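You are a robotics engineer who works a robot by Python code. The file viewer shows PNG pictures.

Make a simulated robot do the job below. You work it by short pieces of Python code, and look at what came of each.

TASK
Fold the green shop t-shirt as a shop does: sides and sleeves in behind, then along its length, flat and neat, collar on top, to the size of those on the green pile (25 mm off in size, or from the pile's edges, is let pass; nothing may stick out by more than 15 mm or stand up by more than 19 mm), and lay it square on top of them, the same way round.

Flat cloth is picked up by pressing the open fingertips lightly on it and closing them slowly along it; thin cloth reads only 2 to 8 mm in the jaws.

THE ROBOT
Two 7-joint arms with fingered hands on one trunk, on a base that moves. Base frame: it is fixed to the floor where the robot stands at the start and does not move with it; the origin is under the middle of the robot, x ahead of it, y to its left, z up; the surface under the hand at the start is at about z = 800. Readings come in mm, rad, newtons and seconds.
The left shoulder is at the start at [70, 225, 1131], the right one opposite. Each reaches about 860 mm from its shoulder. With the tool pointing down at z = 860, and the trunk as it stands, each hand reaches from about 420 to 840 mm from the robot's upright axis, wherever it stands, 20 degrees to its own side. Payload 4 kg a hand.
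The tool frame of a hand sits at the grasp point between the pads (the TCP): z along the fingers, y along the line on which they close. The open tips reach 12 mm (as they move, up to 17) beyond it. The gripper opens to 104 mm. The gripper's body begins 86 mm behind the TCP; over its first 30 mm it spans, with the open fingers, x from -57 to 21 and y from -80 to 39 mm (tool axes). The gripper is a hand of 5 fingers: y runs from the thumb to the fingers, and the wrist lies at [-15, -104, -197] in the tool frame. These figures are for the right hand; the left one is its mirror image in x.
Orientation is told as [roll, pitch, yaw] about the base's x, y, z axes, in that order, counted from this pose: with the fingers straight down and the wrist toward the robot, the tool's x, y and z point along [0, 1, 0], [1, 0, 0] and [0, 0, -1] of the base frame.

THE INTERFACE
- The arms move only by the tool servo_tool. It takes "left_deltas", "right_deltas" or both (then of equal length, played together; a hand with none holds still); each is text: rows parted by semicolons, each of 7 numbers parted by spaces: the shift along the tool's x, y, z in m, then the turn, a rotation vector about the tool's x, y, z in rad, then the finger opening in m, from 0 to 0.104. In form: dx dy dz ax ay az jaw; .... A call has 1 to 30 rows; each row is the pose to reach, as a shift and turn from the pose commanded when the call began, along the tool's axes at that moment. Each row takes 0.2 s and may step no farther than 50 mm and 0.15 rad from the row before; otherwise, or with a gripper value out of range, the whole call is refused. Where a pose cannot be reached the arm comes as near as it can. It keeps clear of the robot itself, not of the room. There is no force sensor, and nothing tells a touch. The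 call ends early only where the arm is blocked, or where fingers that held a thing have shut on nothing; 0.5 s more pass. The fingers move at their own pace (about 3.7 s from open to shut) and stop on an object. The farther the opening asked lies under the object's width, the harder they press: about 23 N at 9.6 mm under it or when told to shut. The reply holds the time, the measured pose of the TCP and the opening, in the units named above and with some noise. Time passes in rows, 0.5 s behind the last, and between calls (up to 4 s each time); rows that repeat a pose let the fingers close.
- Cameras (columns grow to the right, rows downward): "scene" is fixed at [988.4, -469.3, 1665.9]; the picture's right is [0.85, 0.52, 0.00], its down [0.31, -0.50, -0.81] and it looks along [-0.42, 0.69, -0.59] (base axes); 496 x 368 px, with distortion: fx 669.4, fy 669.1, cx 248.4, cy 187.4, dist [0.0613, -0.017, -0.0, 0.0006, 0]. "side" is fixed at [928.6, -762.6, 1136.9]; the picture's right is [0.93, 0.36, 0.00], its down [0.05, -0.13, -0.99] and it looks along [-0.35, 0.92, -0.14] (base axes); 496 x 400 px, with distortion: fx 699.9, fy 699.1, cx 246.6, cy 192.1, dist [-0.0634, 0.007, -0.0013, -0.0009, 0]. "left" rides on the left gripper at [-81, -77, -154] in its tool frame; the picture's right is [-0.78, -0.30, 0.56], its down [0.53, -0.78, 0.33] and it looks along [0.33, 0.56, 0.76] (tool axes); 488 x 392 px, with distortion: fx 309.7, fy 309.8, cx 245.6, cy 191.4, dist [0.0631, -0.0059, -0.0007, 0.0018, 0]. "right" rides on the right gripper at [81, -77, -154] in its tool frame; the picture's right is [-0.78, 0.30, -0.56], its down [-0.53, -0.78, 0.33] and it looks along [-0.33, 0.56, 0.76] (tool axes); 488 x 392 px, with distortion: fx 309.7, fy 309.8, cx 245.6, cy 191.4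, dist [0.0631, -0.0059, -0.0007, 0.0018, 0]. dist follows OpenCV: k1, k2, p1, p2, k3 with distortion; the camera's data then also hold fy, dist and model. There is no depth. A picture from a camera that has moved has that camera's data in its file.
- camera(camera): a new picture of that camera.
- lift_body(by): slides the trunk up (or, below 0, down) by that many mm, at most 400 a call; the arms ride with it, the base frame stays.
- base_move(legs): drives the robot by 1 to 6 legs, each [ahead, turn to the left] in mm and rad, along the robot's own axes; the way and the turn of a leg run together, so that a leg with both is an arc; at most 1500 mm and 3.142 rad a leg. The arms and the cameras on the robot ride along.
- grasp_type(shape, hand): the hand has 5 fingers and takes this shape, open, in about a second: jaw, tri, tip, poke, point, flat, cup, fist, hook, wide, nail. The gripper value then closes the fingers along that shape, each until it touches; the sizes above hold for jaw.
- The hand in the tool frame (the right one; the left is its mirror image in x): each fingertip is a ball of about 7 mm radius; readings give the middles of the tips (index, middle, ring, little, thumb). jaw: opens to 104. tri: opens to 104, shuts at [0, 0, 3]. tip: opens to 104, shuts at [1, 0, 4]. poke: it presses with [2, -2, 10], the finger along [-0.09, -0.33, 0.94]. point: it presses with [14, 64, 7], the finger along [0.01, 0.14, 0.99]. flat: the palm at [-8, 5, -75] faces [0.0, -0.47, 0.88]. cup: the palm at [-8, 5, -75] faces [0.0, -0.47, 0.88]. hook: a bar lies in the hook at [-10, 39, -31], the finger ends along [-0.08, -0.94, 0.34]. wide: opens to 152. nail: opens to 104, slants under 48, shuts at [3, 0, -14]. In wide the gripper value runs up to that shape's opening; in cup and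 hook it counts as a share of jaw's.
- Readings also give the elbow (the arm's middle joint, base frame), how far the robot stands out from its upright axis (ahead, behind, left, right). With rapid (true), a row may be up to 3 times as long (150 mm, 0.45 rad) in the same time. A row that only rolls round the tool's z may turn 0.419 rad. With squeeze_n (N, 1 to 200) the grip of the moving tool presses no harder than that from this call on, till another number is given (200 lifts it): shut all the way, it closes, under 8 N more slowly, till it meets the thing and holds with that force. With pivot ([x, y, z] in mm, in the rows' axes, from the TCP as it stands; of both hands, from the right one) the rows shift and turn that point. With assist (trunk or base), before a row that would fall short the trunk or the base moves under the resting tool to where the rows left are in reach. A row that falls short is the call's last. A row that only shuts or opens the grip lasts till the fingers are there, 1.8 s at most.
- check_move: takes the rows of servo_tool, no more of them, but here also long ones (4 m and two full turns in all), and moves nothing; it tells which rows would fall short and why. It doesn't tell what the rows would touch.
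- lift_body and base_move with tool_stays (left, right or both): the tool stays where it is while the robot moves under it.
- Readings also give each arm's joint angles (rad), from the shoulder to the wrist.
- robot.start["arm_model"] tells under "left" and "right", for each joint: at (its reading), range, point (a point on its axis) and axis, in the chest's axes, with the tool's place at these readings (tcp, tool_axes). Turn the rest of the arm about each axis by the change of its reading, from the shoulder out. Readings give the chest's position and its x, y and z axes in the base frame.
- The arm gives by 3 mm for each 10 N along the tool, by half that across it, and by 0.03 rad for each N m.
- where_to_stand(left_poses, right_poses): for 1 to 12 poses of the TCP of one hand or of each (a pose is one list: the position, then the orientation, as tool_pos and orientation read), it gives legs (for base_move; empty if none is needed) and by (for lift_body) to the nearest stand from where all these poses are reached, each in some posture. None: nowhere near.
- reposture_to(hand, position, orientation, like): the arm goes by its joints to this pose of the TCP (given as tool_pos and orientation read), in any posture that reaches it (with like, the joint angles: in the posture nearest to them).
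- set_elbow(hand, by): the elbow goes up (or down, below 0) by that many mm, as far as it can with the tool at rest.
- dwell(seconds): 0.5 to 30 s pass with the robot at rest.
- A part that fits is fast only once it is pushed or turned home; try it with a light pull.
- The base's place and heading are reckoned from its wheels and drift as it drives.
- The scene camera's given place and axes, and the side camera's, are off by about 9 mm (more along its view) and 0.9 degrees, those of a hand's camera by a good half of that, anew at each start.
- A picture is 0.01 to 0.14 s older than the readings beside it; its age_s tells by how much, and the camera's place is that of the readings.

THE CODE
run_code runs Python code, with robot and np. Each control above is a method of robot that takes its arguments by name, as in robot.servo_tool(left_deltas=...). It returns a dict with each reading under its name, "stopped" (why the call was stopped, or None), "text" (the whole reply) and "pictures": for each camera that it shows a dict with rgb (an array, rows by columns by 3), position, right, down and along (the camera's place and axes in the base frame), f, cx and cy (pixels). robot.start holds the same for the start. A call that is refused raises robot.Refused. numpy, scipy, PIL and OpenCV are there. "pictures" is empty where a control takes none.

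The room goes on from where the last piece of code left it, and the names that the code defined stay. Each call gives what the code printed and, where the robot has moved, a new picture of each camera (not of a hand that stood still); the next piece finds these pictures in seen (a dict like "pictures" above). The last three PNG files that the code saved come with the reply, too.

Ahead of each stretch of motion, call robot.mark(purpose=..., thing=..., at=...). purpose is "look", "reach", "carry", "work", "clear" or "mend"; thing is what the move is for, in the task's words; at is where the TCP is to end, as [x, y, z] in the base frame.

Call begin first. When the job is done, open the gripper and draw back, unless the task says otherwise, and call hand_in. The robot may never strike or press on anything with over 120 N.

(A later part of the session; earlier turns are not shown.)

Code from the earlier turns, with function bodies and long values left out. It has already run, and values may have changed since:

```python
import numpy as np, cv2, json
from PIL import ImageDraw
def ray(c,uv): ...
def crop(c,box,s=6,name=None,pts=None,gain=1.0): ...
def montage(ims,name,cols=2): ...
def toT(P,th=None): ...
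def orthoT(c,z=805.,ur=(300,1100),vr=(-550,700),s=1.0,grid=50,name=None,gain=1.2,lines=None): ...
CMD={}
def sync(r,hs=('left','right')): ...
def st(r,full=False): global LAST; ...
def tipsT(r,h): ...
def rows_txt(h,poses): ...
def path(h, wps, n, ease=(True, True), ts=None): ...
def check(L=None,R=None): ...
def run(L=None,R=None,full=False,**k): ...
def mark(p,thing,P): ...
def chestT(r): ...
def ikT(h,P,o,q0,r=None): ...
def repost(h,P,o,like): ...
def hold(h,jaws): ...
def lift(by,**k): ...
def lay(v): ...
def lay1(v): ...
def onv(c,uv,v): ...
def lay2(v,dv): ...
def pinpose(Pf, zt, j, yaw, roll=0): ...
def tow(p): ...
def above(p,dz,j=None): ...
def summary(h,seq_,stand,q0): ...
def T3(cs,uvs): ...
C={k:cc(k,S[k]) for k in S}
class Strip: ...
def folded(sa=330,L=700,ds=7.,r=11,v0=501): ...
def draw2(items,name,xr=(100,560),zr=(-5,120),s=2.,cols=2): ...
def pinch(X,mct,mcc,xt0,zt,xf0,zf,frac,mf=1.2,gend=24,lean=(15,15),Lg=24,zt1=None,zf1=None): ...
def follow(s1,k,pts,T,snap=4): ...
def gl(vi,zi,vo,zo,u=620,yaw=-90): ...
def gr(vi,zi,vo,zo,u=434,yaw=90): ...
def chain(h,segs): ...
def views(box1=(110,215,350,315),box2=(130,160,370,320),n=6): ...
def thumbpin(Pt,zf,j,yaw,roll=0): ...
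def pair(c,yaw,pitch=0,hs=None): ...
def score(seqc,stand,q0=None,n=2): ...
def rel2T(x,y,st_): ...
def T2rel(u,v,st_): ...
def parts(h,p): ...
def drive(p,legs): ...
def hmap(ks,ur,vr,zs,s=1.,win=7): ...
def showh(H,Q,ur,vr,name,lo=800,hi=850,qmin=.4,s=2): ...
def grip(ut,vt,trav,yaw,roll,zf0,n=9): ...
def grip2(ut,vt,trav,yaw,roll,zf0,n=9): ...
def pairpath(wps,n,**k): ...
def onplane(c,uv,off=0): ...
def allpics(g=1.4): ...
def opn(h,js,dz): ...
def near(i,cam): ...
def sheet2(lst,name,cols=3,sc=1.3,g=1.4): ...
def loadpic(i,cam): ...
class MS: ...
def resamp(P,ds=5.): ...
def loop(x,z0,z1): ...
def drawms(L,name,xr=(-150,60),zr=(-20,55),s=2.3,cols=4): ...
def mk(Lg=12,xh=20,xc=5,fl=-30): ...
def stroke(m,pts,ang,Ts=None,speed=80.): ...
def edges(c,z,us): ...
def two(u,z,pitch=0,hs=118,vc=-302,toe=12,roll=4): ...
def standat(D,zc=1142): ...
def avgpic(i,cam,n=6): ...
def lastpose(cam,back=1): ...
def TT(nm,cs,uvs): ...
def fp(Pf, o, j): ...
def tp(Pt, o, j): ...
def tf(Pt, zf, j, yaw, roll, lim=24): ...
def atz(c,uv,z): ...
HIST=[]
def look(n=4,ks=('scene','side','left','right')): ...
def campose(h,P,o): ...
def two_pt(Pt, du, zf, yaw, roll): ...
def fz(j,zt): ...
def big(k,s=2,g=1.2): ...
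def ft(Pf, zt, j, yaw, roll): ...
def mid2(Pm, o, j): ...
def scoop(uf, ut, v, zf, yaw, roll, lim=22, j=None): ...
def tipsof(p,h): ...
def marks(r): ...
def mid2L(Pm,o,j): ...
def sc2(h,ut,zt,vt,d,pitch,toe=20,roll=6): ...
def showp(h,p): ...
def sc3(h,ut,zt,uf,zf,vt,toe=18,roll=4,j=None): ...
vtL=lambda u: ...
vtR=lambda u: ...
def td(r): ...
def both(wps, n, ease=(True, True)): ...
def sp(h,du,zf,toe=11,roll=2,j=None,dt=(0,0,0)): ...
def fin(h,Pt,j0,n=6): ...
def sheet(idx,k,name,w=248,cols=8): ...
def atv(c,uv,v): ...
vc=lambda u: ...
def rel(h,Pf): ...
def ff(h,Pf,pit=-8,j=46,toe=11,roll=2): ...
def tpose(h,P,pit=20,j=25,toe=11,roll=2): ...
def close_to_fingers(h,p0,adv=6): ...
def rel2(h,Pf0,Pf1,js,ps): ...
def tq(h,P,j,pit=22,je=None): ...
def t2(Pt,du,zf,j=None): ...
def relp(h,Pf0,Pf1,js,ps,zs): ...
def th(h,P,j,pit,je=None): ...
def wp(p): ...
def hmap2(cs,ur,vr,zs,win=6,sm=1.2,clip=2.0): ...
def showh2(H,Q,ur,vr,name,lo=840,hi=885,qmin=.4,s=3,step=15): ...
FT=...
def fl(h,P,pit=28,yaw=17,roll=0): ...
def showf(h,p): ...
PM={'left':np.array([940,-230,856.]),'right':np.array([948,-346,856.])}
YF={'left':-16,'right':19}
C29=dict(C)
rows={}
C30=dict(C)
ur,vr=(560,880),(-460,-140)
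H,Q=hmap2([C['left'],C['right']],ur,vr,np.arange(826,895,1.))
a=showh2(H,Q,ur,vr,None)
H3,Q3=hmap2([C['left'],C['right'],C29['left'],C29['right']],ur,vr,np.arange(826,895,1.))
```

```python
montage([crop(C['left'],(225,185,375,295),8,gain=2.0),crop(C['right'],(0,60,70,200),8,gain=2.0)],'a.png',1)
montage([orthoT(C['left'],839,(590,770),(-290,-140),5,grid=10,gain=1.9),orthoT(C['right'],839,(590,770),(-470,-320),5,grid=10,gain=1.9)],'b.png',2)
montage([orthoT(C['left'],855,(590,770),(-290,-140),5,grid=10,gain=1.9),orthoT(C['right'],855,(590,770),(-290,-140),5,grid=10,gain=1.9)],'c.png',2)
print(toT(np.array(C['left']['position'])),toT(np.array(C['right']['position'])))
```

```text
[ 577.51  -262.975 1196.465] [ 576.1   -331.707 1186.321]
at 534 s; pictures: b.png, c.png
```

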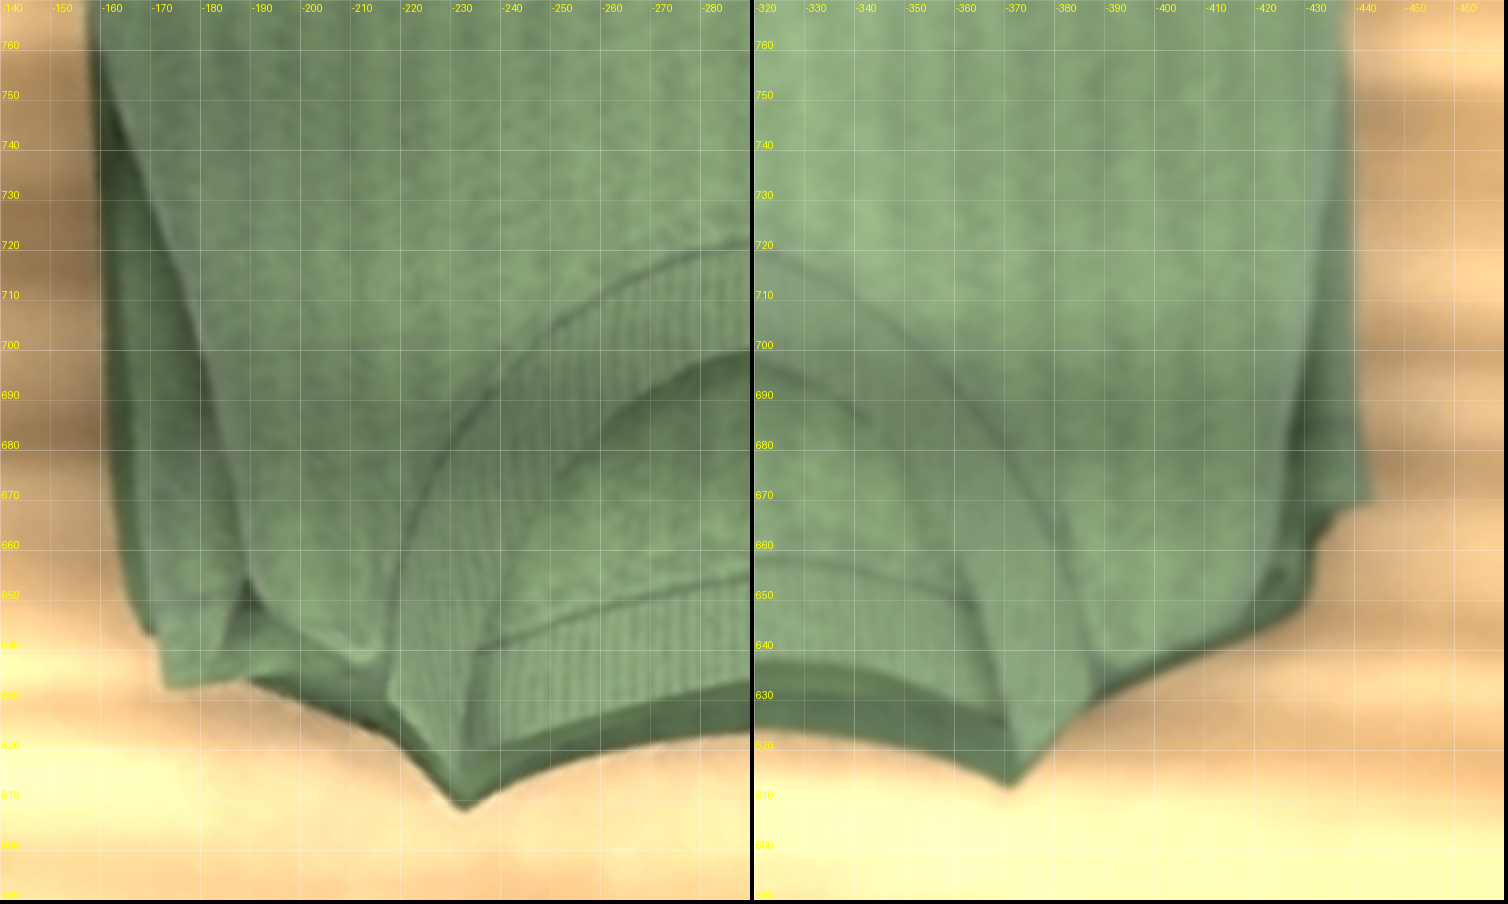

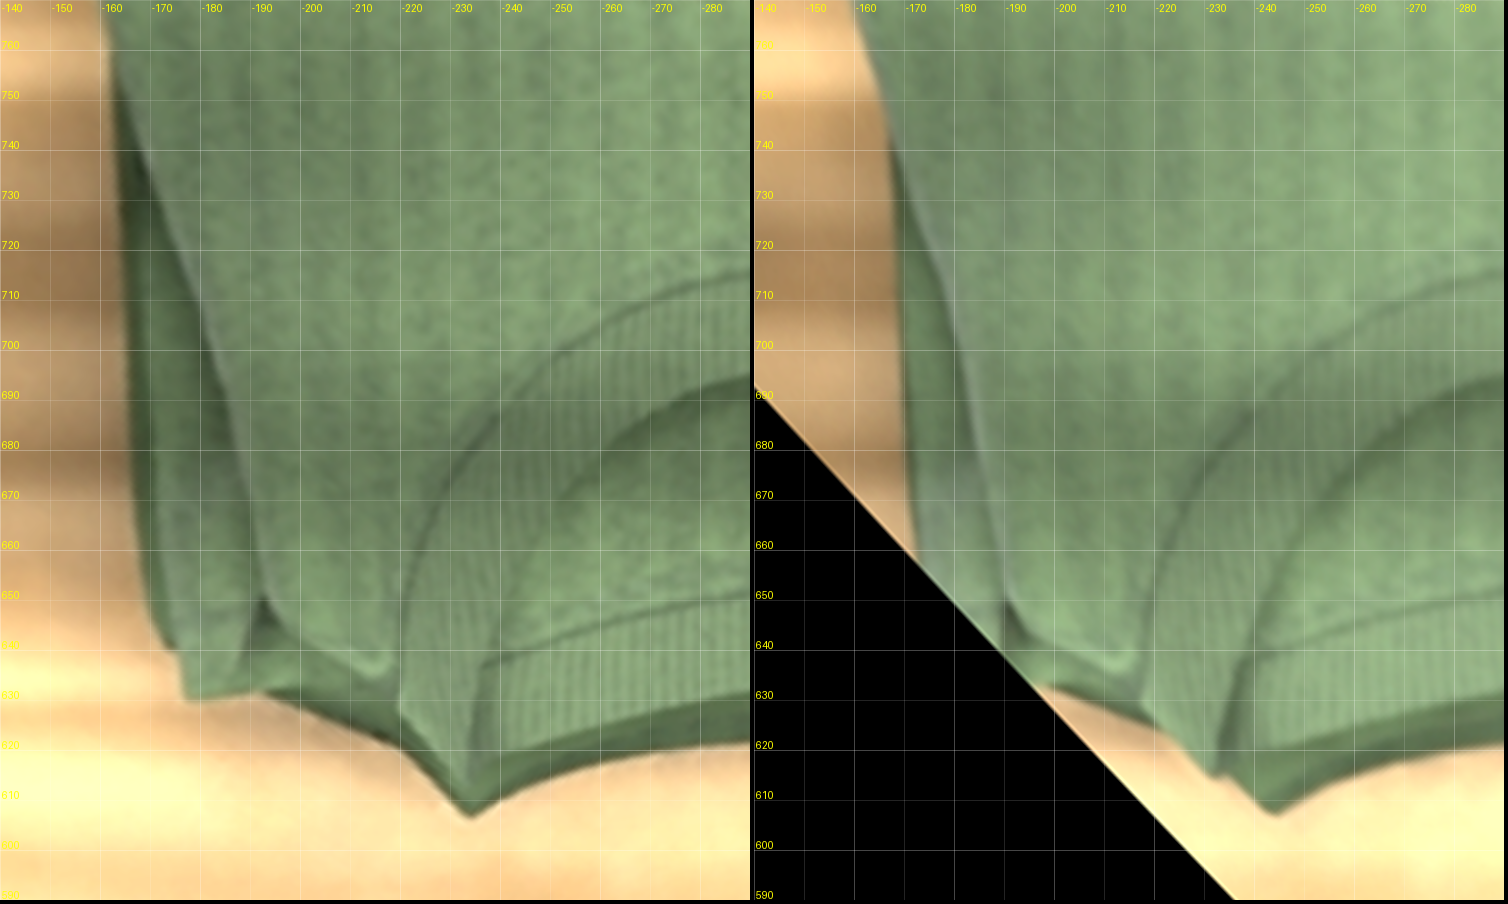

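```python
idx=list(range(30,66))
ims=[]
for i in idx:
    I=crop(HIST[i]['scene'],(0,0,496,368),1,gain=1.3).resize((325,241)); ImageDraw.Draw(I).text((30,20),str(i),fill='red'); ims.append(I)
montage(ims,'a.png',6)
ims=[]
for i in idx:
    I=crop(HIST[i]['left'],(0,0,488,392),1,gain=1.3).resize((325,261)); ImageDraw.Draw(I).text((30,20),str(i),fill='red'); ims.append(I)
montage(ims,'b.png',6)
```

```text
at 534 s; pictures: a.png, b.png
```

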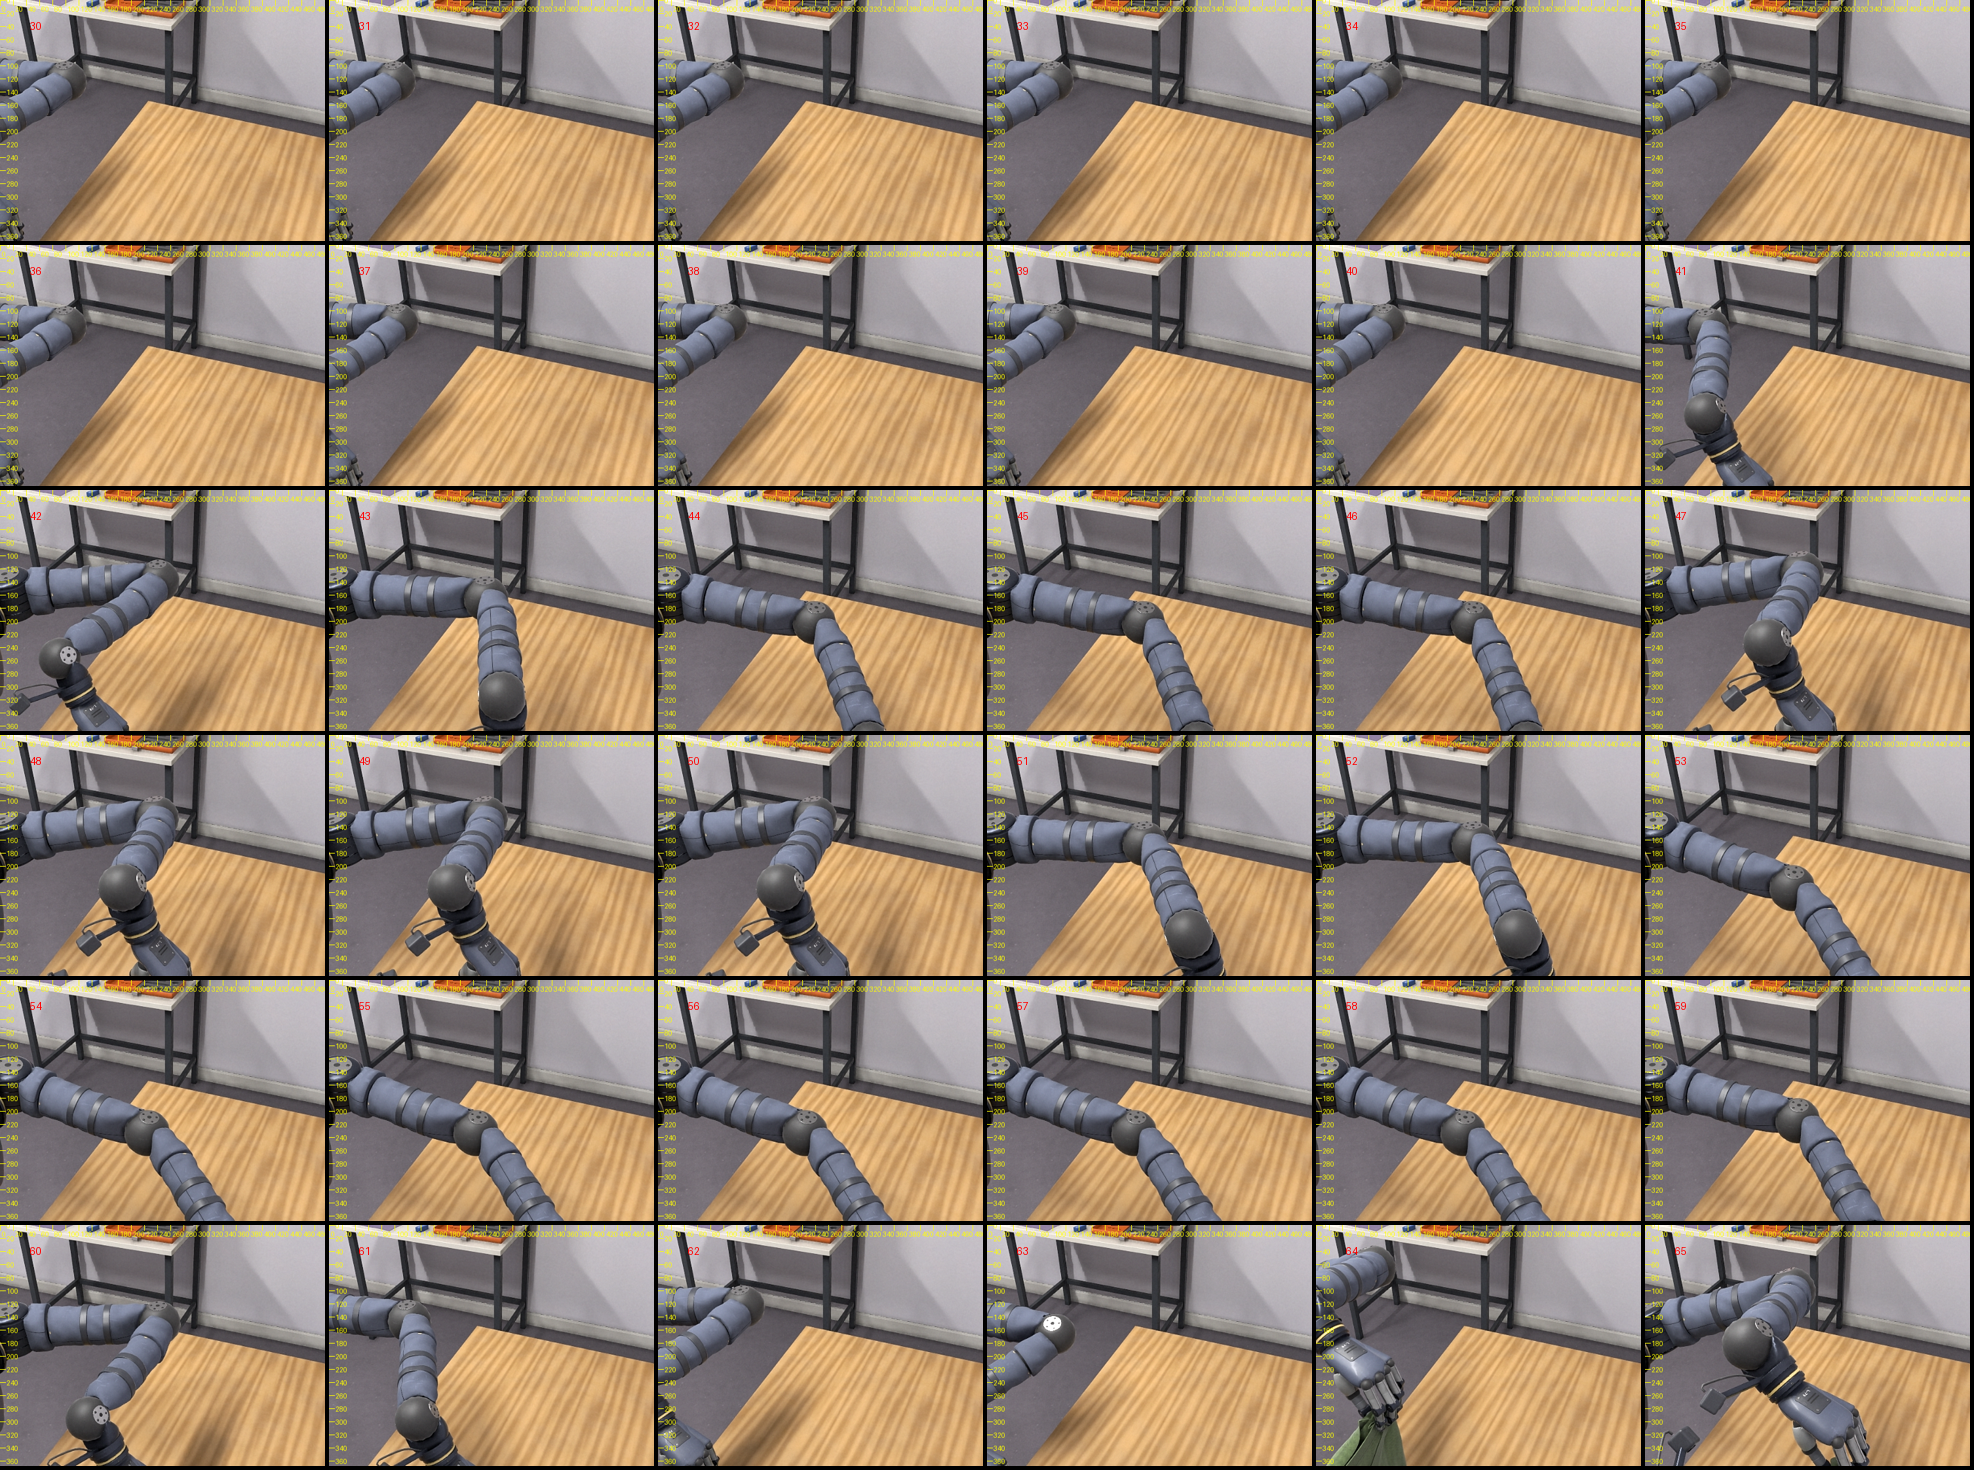

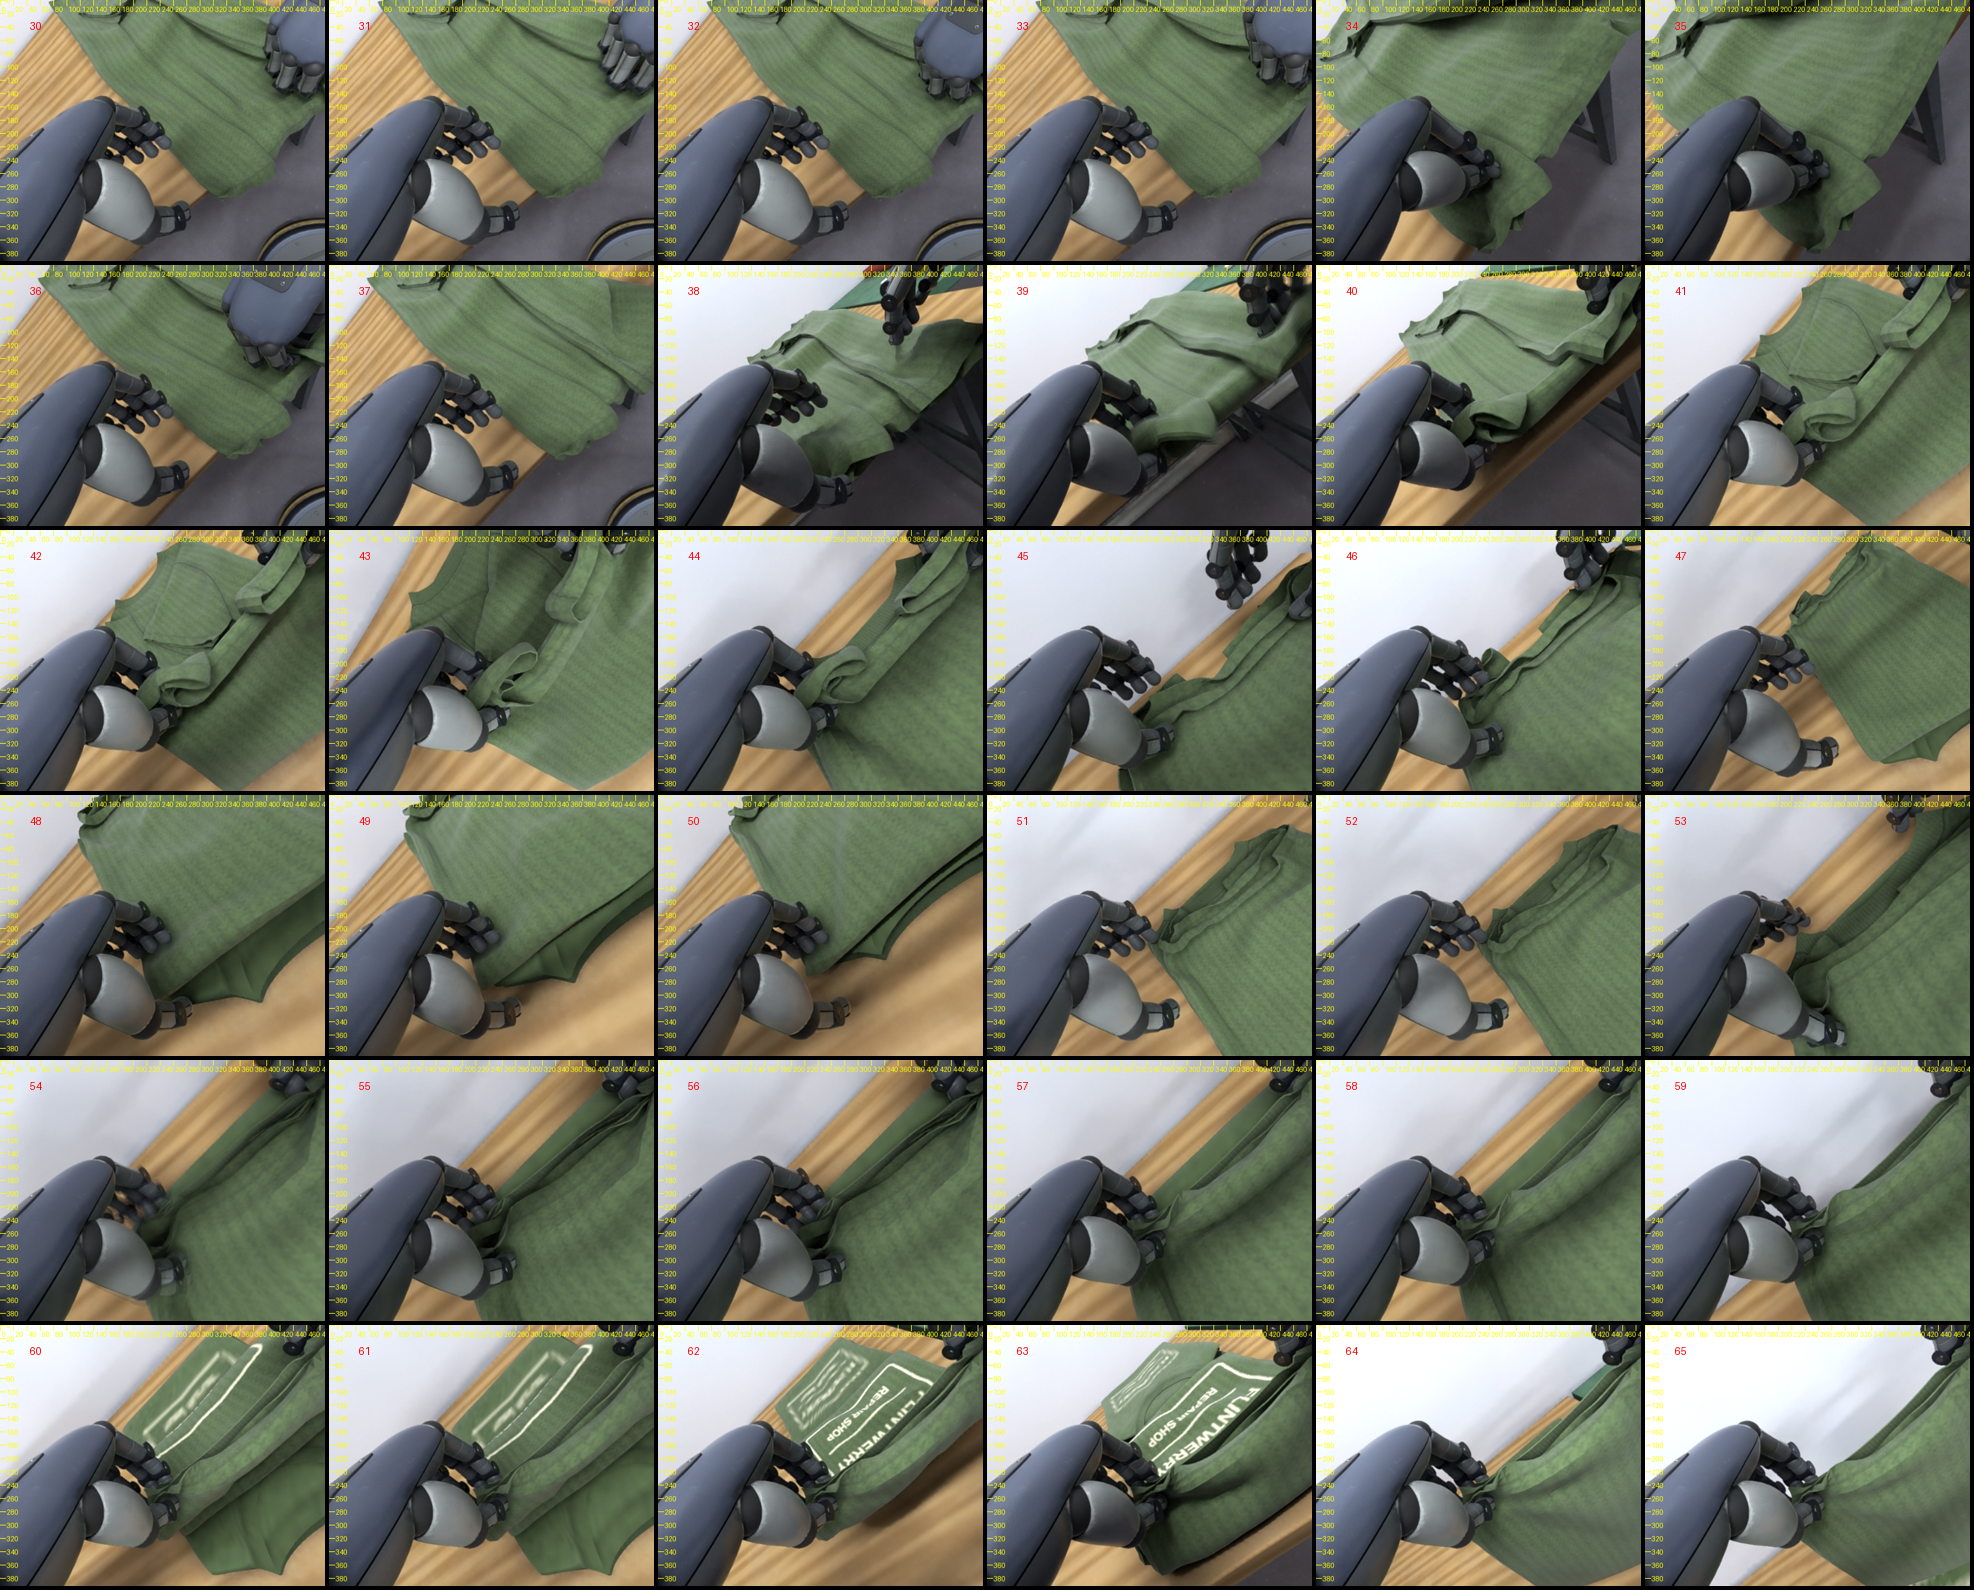

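```python
def thp(P,pit=58,yaw=-6,roll=0,j=75):
    return tp(P,(roll,pit,yaw),j)
pL=thp((590,-222,862)); pR=fl('right',(672,-392,885),16,17)
showp('left',pL); print((pL[0]+FT['left'][6:]@pL[1].T).round()); showf('right',pR)
for du in (0,60,80,100):
    kw={'left_deltas':rows_txt('left',[(pL[0]+[du,-du*.11,0],pL[1],75.)]),'right_deltas':rows_txt('right',[(pR[0]+[du,-du*.11*-1,0],pR[1],104.)])}
    print(du,robot.check_move(**kw)['text'][:420].split('left fingertips')[0])
```

```text
left [ 611.4 -224.2  901.6] 75.0 idx [ 637.6 -233.   937.8] mid [ 639.4 -216.1  937.8] th [ 590. -222.  862.]
[[ 432. -287.  918.]
 [ 392. -186.  918.]]
right [ 576. -410.  837.] {'idx': [655, -373, 888], 'mid': [672, -392, 885], 'ring': [670, -415, 887], 'lit': [652, -445, 893], 'th': [606, -360, 898], 'palm': [564, -422, 911], 'cam': [441, -366, 964], 'wrist': [433, -469, 998]}
0 left hand would fall short: row 1 (row 1: the arm would meet the robot's body; short by 22.0 mm and 0.209 rad; another posture of the arm reaches the last pose; with assist the robot looks for a place from which the rows are in reach)

60 every row is in reach

80 every row is in reach

100 every row is in reach
at 534 s; pictures: scene, side
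```

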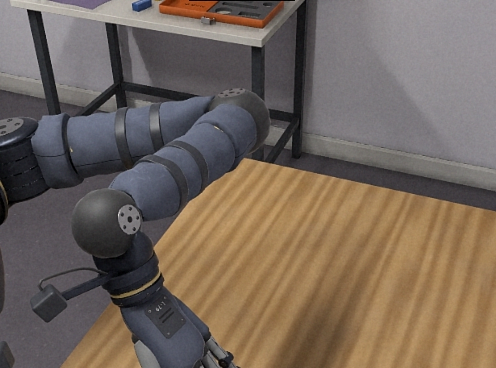

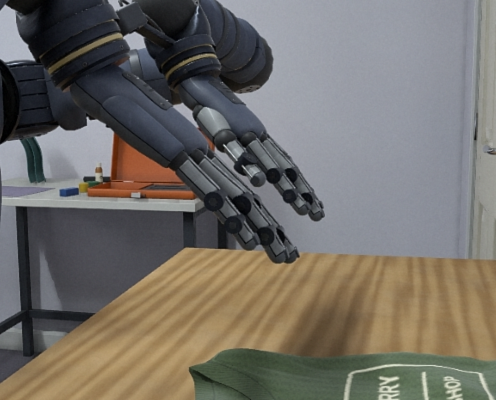

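```python
mark('reach','green t-shirt left shoulder',pL[0])
r=robot.base_move(legs=[[-90,0]]); st(r)
r=robot.grasp_type(shape='jaw',hand='left'); sync(r); CMD['left'][2]=104.; CMD['right'][2]=104.
pL=thp((580,-222,872)); pR=fl('right',(672,-394,895),16,17)
L=path('left',[((585,-205,975),(-2,24,-8),90),wp(pL)],13)
R=path('right',[((560,-400,940),(2,4,14),104),wp(pR)],13)
check(L,R)
r=run(L,R); print(r['left_elbow'],r['right_elbow'])
for h in PM: print(h,tipsT(r,h).round(1).tolist())
look(6); C31=dict(C)
montage([big('left',2,1.5),big('right',2,1.5)],'b.png',2)
big('side',2).save('a.png')
```

```text
t 535.3 stopped None chest [ 104.1 -188.4 1137.4] hd -6.2
  left [ 544.  -190.1 1023.5] [ -4.1 -10.2 -10.2] gap 0.0 meas-cmd [-86.   10.9  -1.5] q [ 1.76  0.58 -1.44  2.12  1.37 -1.59  1.5 ]
  right [ 544.1 -386.1 1023.7] [  4.  -10.1  10. ] gap 0.0 meas-cmd [-85.9  10.9  -1.3] q [ 1.45  0.86 -1.09  2.12  1.36 -1.62  0.94]
left 13 rows, max step 13.9 mm 0.120 rad
right 13 rows, max step 19.0 mm 0.052 rad
every row is in reach
left fingertips at the last pose, as now bent (base frame): [[669.0, -123.0, 960.0], [669.0, -106.0, 961.0], [665.0, -89.0, 964.0], [645.0, -74.0, 969.0], [608.0, -124.0, 863.0]]
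right fingertips at the last pose, as now bent (base frame): [[712.0, -259.0, 897.0], [732.0, -273.0, 895.0], [733.0, -298.0, 897.0], [722.0, -329.0, 903.0], [660.0, -254.0, 908.0]]
t 539.4 stopped None chest [ 102.8 -188.2 1137.9] hd -6.2
  left [ 601.3 -223.8  911.8] [-0.1 58.  -5.8] gap 70.7 meas-cmd [-0.1  0.5  0.2] q [ 1.32  0.28 -2.12  2.11 -0.47 -2.01  1.94]
  right [ 576.6 -411.7  847.5] [ 0.1 15.7 16.8] gap 0.0 meas-cmd [ 0.1 -0.   0.1] q [ 0.86  1.09 -1.23  2.23  0.42 -0.87  0.97]
[500.0, 154.0, 1050.0] [366.0, -664.0, 1033.0]
left [[626.9, -232.5, 946.3], [628.6, -215.1, 947.4], [627.8, -199.3, 950.1], [617.8, -182.4, 958.4], [582.4, -222.3, 874.6]]
right [[655.7, -374.7, 896.3], [672.4, -393.2, 893.9], [669.4, -418.5, 896.2], [653.2, -446.0, 902.6], [604.2, -362.1, 908.4]]
at 539 s; pictures: scene, right, left, side, b.png, a.png
```

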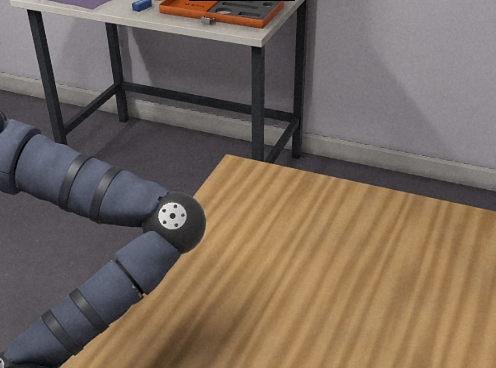

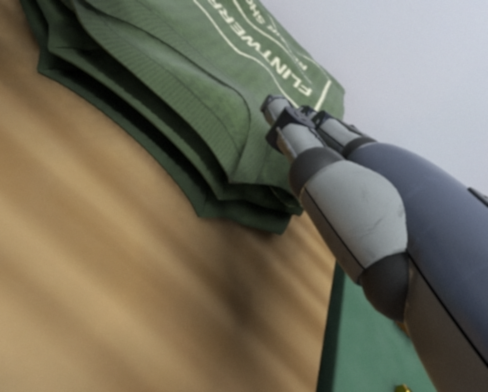

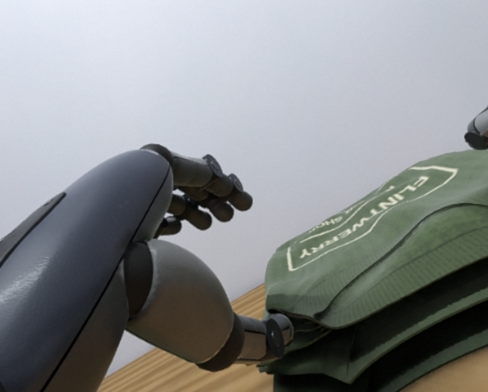

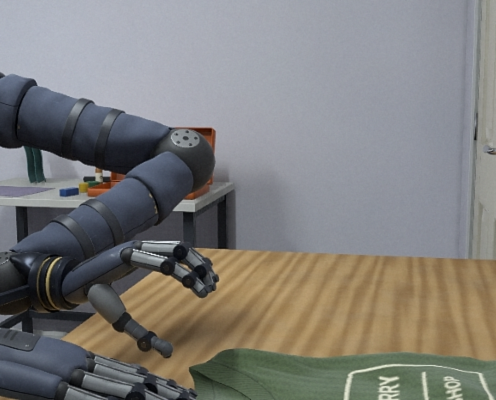

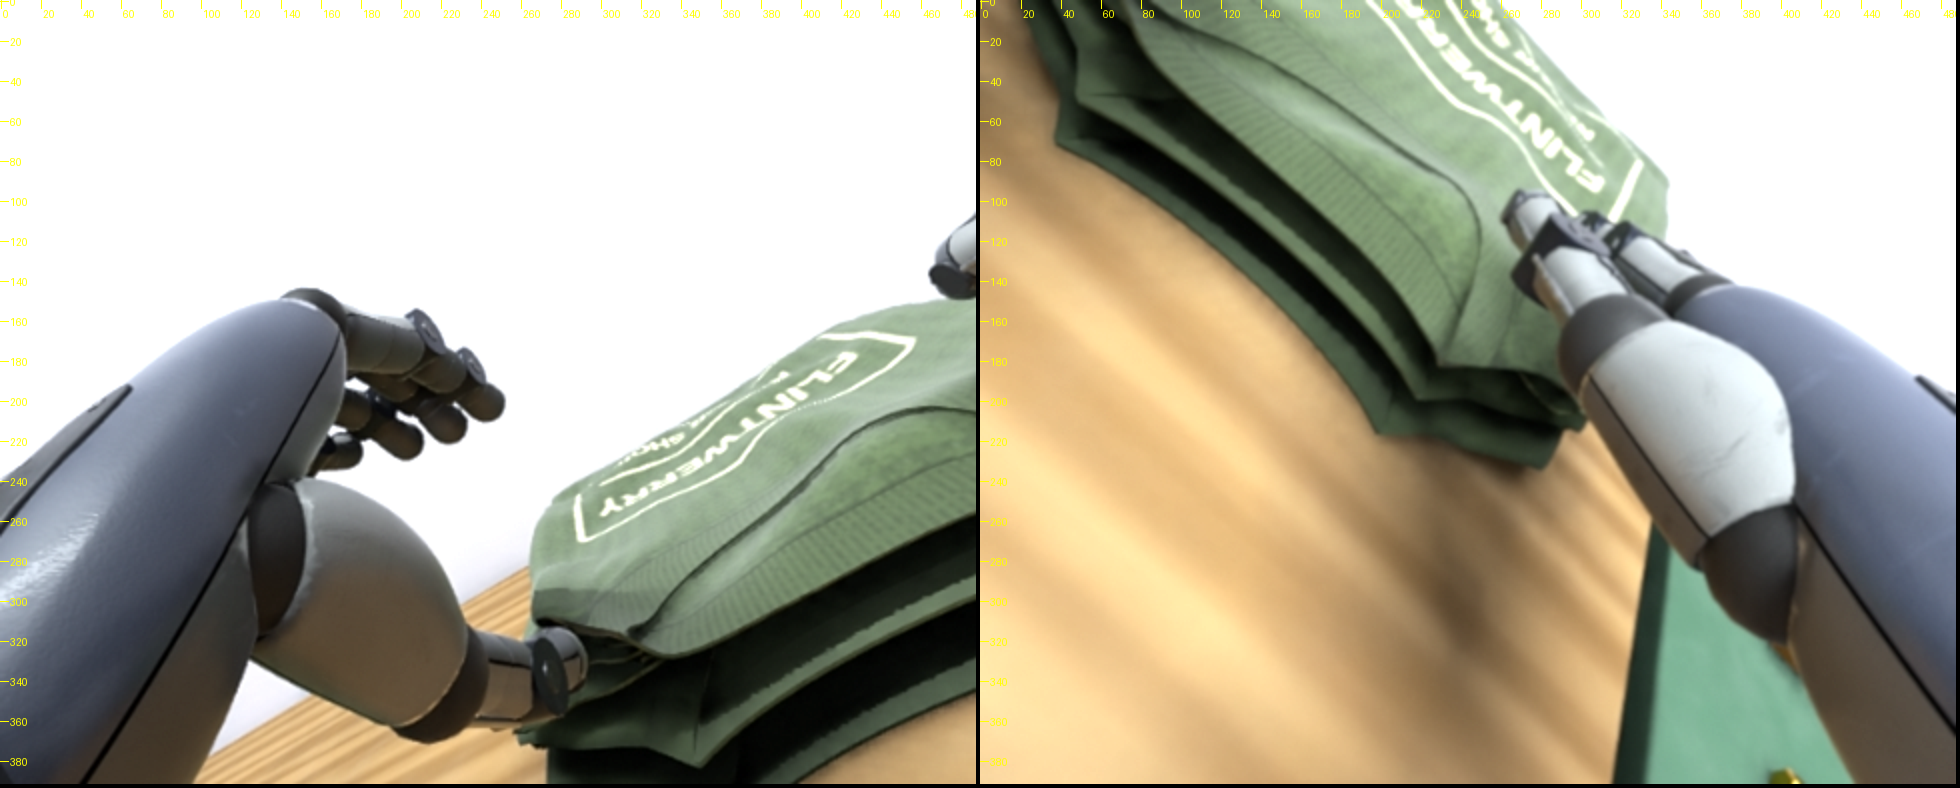

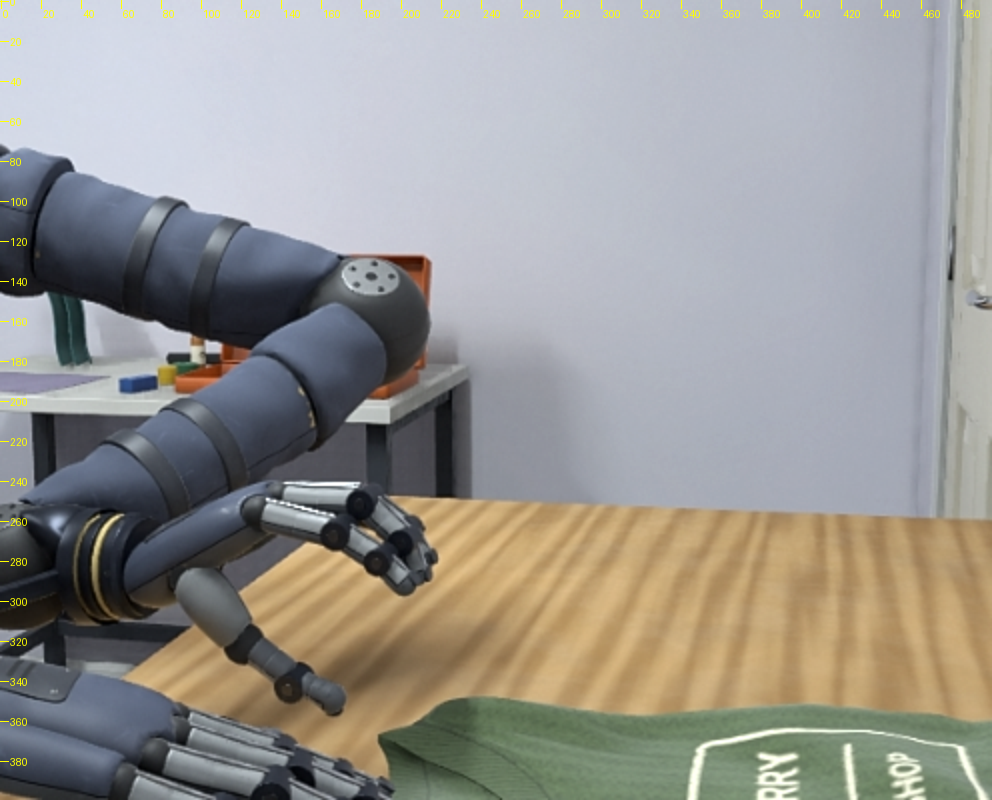

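```python
look(10,('left','right','side')); C31=dict(C)
def gam(c,box,s,g=0.55,gain=1.25):
    d=dict(c); d['rgb']=255*np.clip(c['rgb'].astype(float)/255,0,1)**g; return crop(d,box,s,gain=gain)
gam(C['left'],(245,275,395,392),11).save('a.png')
gam(C['right'],(10,0,130,90),10).save('b.png')
print(toT(np.array(C['left']['position'])))
Lc=C['left']
for nm,uvo,uvn in [('neck pt front',None,(314,317)),('pile neck',None,(351,382)),('back rib',None,(335,327))]:
    print(nm,atv(Lc,uvn,-233),atz(Lc,uvn,839))
```

```text
[ 423.    -288.139  934.068]
neck pt front [ 616.8 -233.   860.2] [ 673. -217.  839.]
pile neck [ 608.9 -233.   822.3] [ 581. -241.  839.]
back rib [ 649.  -233.   835.7] [ 641. -235.  839.]
at 539 s; pictures: a.png, b.png
```

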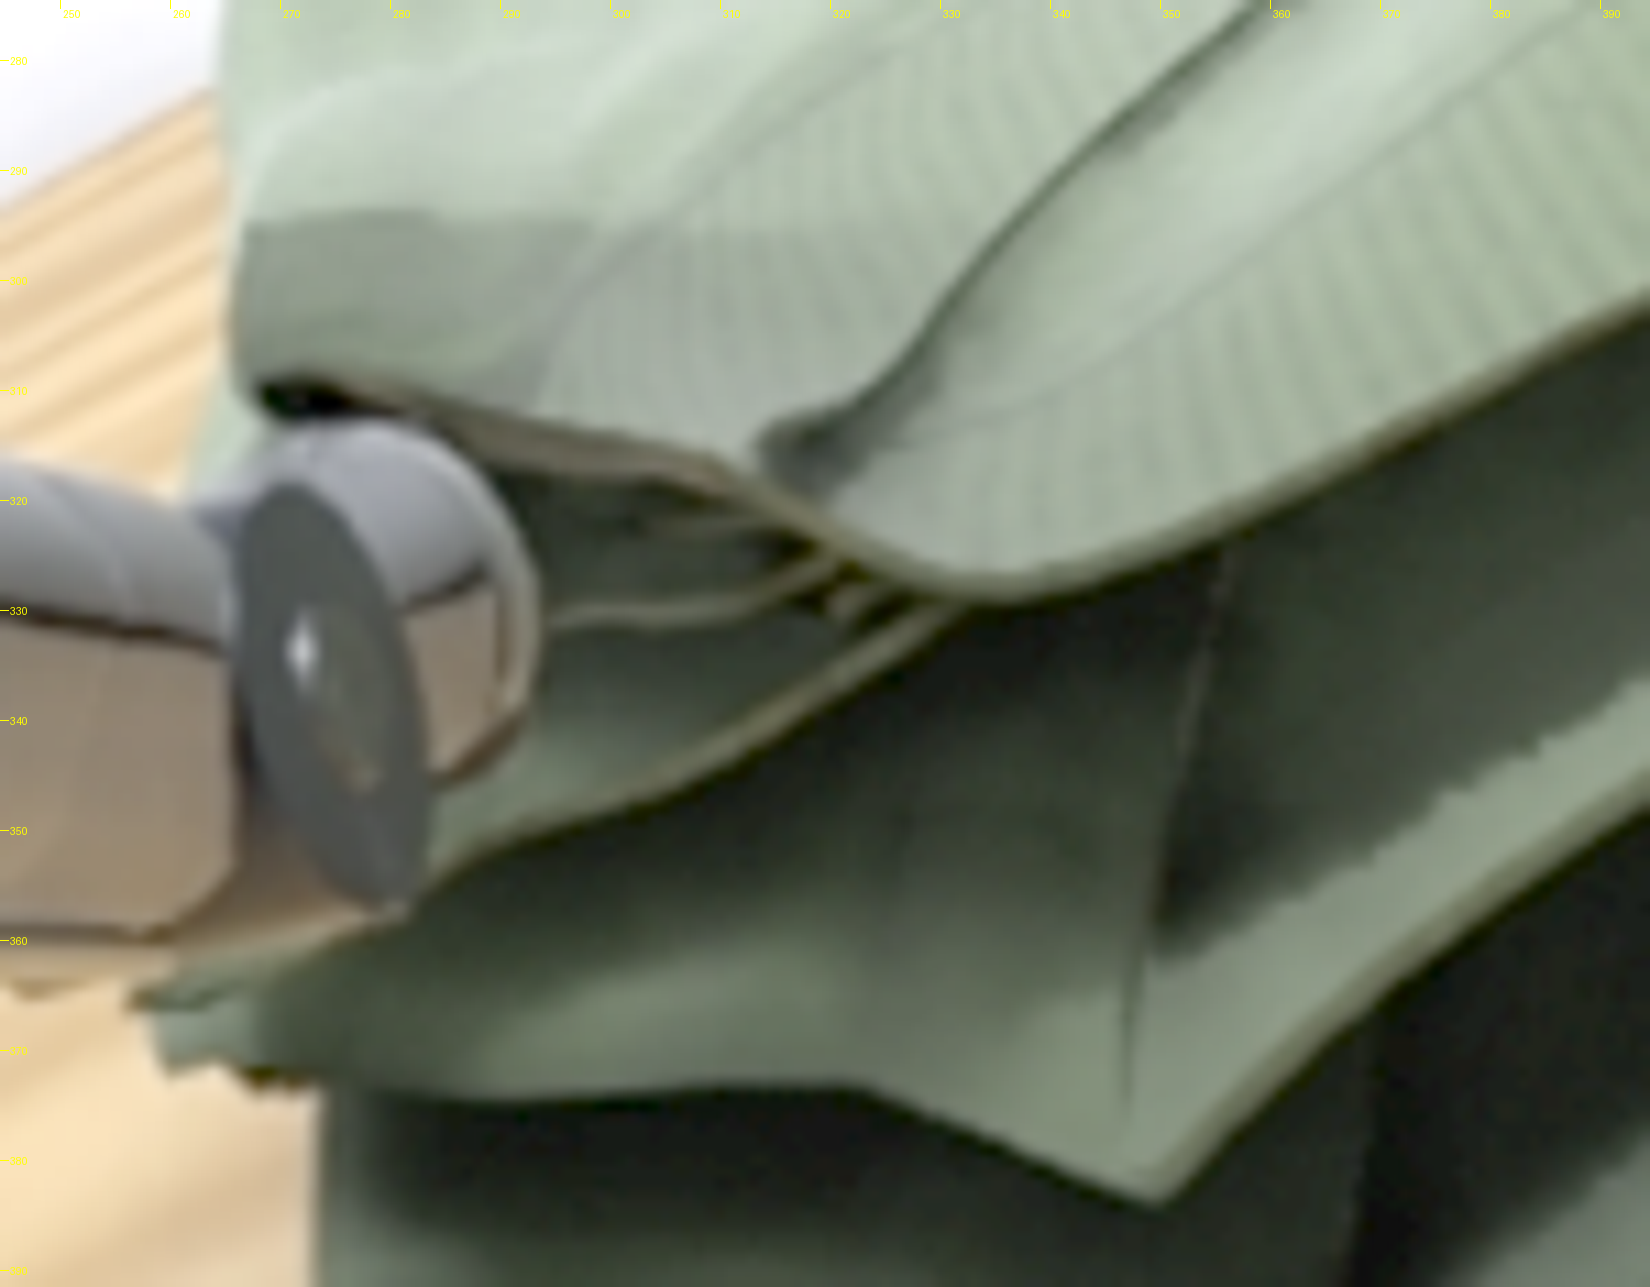

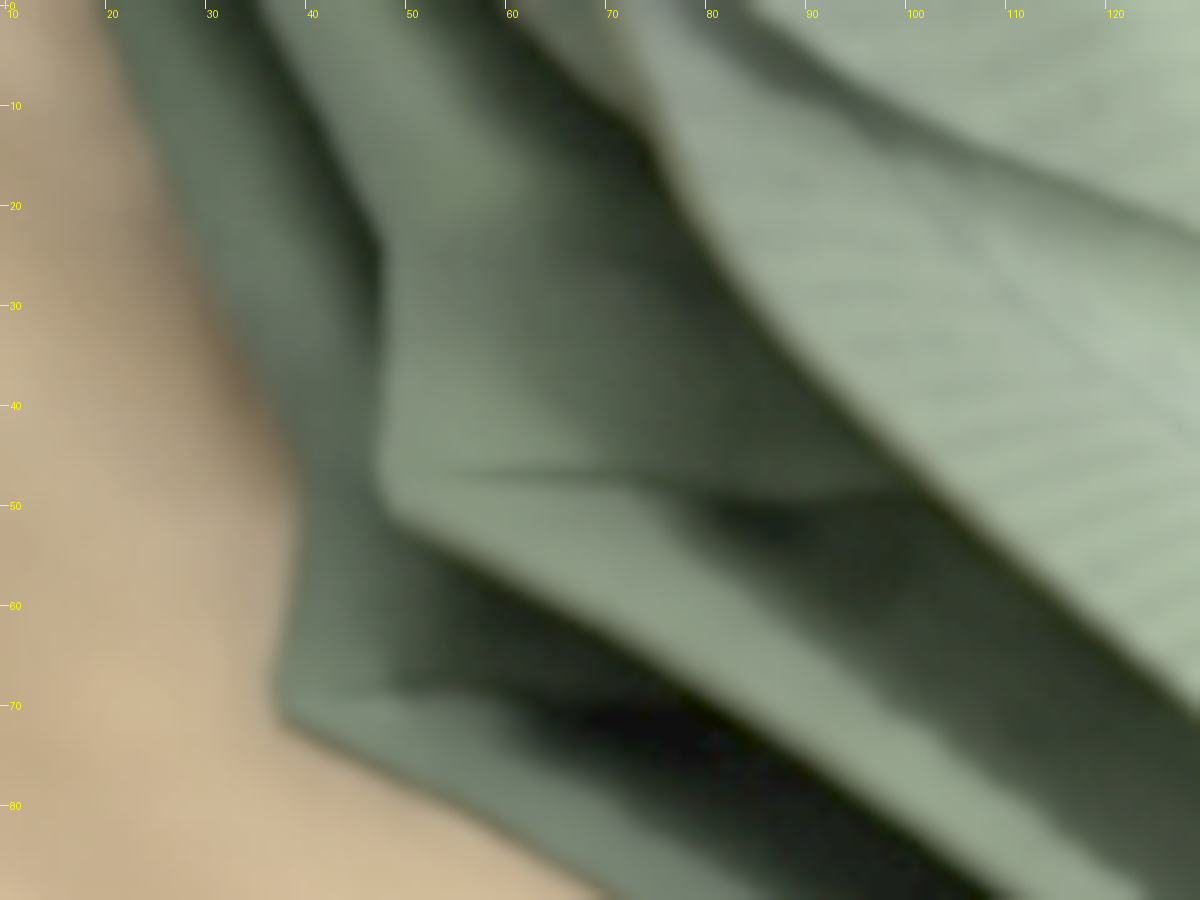

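```python
def atu(c,uv,u):
    o=toT(np.array(c['position'],float)); d=toT(ray(c,[uv])[0]); return (o+d*(u-o[0])/d[0]).round(1)
for nm,uv,us in [('neck tip',(310,317),(612,616)),('rib/shoulder',(290,313),(626,632)),('shoulder top',(274,308),(638,643)),('corner',(266,308),(648,652)),('hole',(272,311),(648,655)),
  ('line1',(304,322),(635,645,655,665)),('line1b',(315,322),(635,645,655,665)),('line2',(296,331),(635,645)),('line2b',(314,329),(635,645)),('hem',(285,354),(633,)),('hem',(305,346),(633,)),('hem',(330,330),(633,640)),('hemcorner',(257,365),(631,))]:
    print(nm,[atu(Lc,uv,u).tolist() for u in us])
# odometry check: neck tip and print corner from both hand cameras / earlier views
TT('right neck',[C['right'],C30['right']],[(230,183),(148,264)])
TT('left neck',[C['left'],C30['left']],[(310,317),(353,263)])
TT('pile L neck',[C['left'],C['right']],[(350,383),(48,50)])
print(atz(Lc,(290,269),856),atz(C30['left'],(245,173),856))
print(atz(Lc,(456,170),862),atz(C30['left'],(370,56),862))
```

```text
neck tip [[612.0, -232.2, 863.2], [616.0, -231.0, 861.7]]
rib/shoulder [[626.0, -217.9, 866.1], [632.0, -215.8, 864.1]]
shoulder top [[638.0, -205.6, 870.3], [643.0, -203.6, 868.8]]
corner [[648.0, -196.3, 870.1], [652.0, -194.7, 869.0]]
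hole [[648.0, -199.1, 866.1], [655.0, -196.3, 864.0]]
line1 [[635.0, -219.8, 853.6], [645.0, -216.6, 849.8], [655.0, -213.4, 846.0], [665.0, -210.1, 842.2]]
line1b [[635.0, -226.4, 850.3], [645.0, -223.5, 846.3], [655.0, -220.6, 842.4], [665.0, -217.7, 838.4]]
line2 [[635.0, -211.4, 850.8], [645.0, -207.8, 846.8]]
line2b [[635.0, -223.1, 846.6], [645.0, -220.1, 842.4]]
hem [[633.0, -196.3, 841.5]]
hem [[633.0, -211.8, 840.3]]
hem [[633.0, -232.7, 842.3], [640.0, -230.9, 839.2]]
hemcorner [[631.0, -174.9, 844.4]]
right neck [ 617.1 -372.7  844.1] [[-0.3, -0.2], [0.2, 0.1]]
left neck [ 614.8 -231.2  862.2] [[-0.2, 0.1], [0.1, -0.1]]
pile L neck [ 613.8 -230.2  819.5] [[-0.5, -0.4], [-0.0, 0.5]]
[ 789. -191.  856.] [ 780. -195.  856.]
[ 783. -392.  862.] [ 780. -391.  862.]
at 539 s; pictures: none, as the robot has not moved
```

```python
OFF=np.array([2.4,-0.3,2.6])
def tL(u,v,z,pit=58,yaw=-6): return thp(np.array([u,v,z])-OFF,pit,yaw)
L=[tL(*p) for p in [(586,-222.5,869),(593,-223,860),(603,-224,853),(613,-224,850.5),(621,-224,851),(626,-224,854),(629,-224,860),(632,-224,866),(636,-224,869)]]
R=[fl('right',(672,-394,z),16,17) for z in (891,883,874,866,860,856,854,854,854)]
check(L,R)
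mark('work','green t-shirt left shoulder fold',L[-1][0])
r=run(L,R)
for h in PM: print(h,tipsT(r,h).round(1).tolist())
look(6); C32=dict(C)
gam(C['left'],(215,255,395,392),9).save('a.png')
montage([big('right',2,1.4),crop(C['side'],(100,280,340,400),4,gain=1.4)],'b.png',2)
```

```text
left 9 rows, max step 12.2 mm 0.000 rad
right 9 rows, max step 9.0 mm 0.000 rad
every row is in reach
left fingertips at the last pose, as now bent (base frame): [[714.0, -116.0, 941.0], [714.0, -99.0, 941.0], [710.0, -83.0, 945.0], [697.0, -68.0, 953.0], [669.0, -113.0, 870.0]]
right fingertips at the last pose, as now bent (base frame): [[712.0, -259.0, 856.0], [732.0, -273.0, 854.0], [733.0, -298.0, 856.0], [722.0, -329.0, 862.0], [660.0, -254.0, 867.0]]
t 541.6 stopped None chest [ 102.7 -188.2 1137.2] hd -6.2
  left [ 654.7 -225.4  905.7] [-0.1 57.9 -5.8] gap 73.3 meas-cmd [-0.2  0.5 -0.3] q [ 1.22  0.38 -1.94  1.98 -0.55 -1.76  1.86]
  right [ 576.3 -411.2  807.1] [-0.  16.1 16.8] gap 0.0 meas-cmd [-0.2  0.4  0.7] q [ 0.77  1.06 -1.25  2.17  0.28 -0.8   1.02]
left [[681.3, -233.8, 940.3], [682.1, -216.8, 941.2], [680.9, -201.0, 943.0], [671.2, -185.0, 951.8], [633.9, -223.2, 865.6]]
right [[655.0, -374.3, 856.5], [672.8, -393.6, 856.1], [669.2, -417.4, 857.9], [652.5, -445.6, 862.8], [603.4, -361.7, 868.2]]
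at 542 s; pictures: scene, right, left, side, a.png, b.png
```

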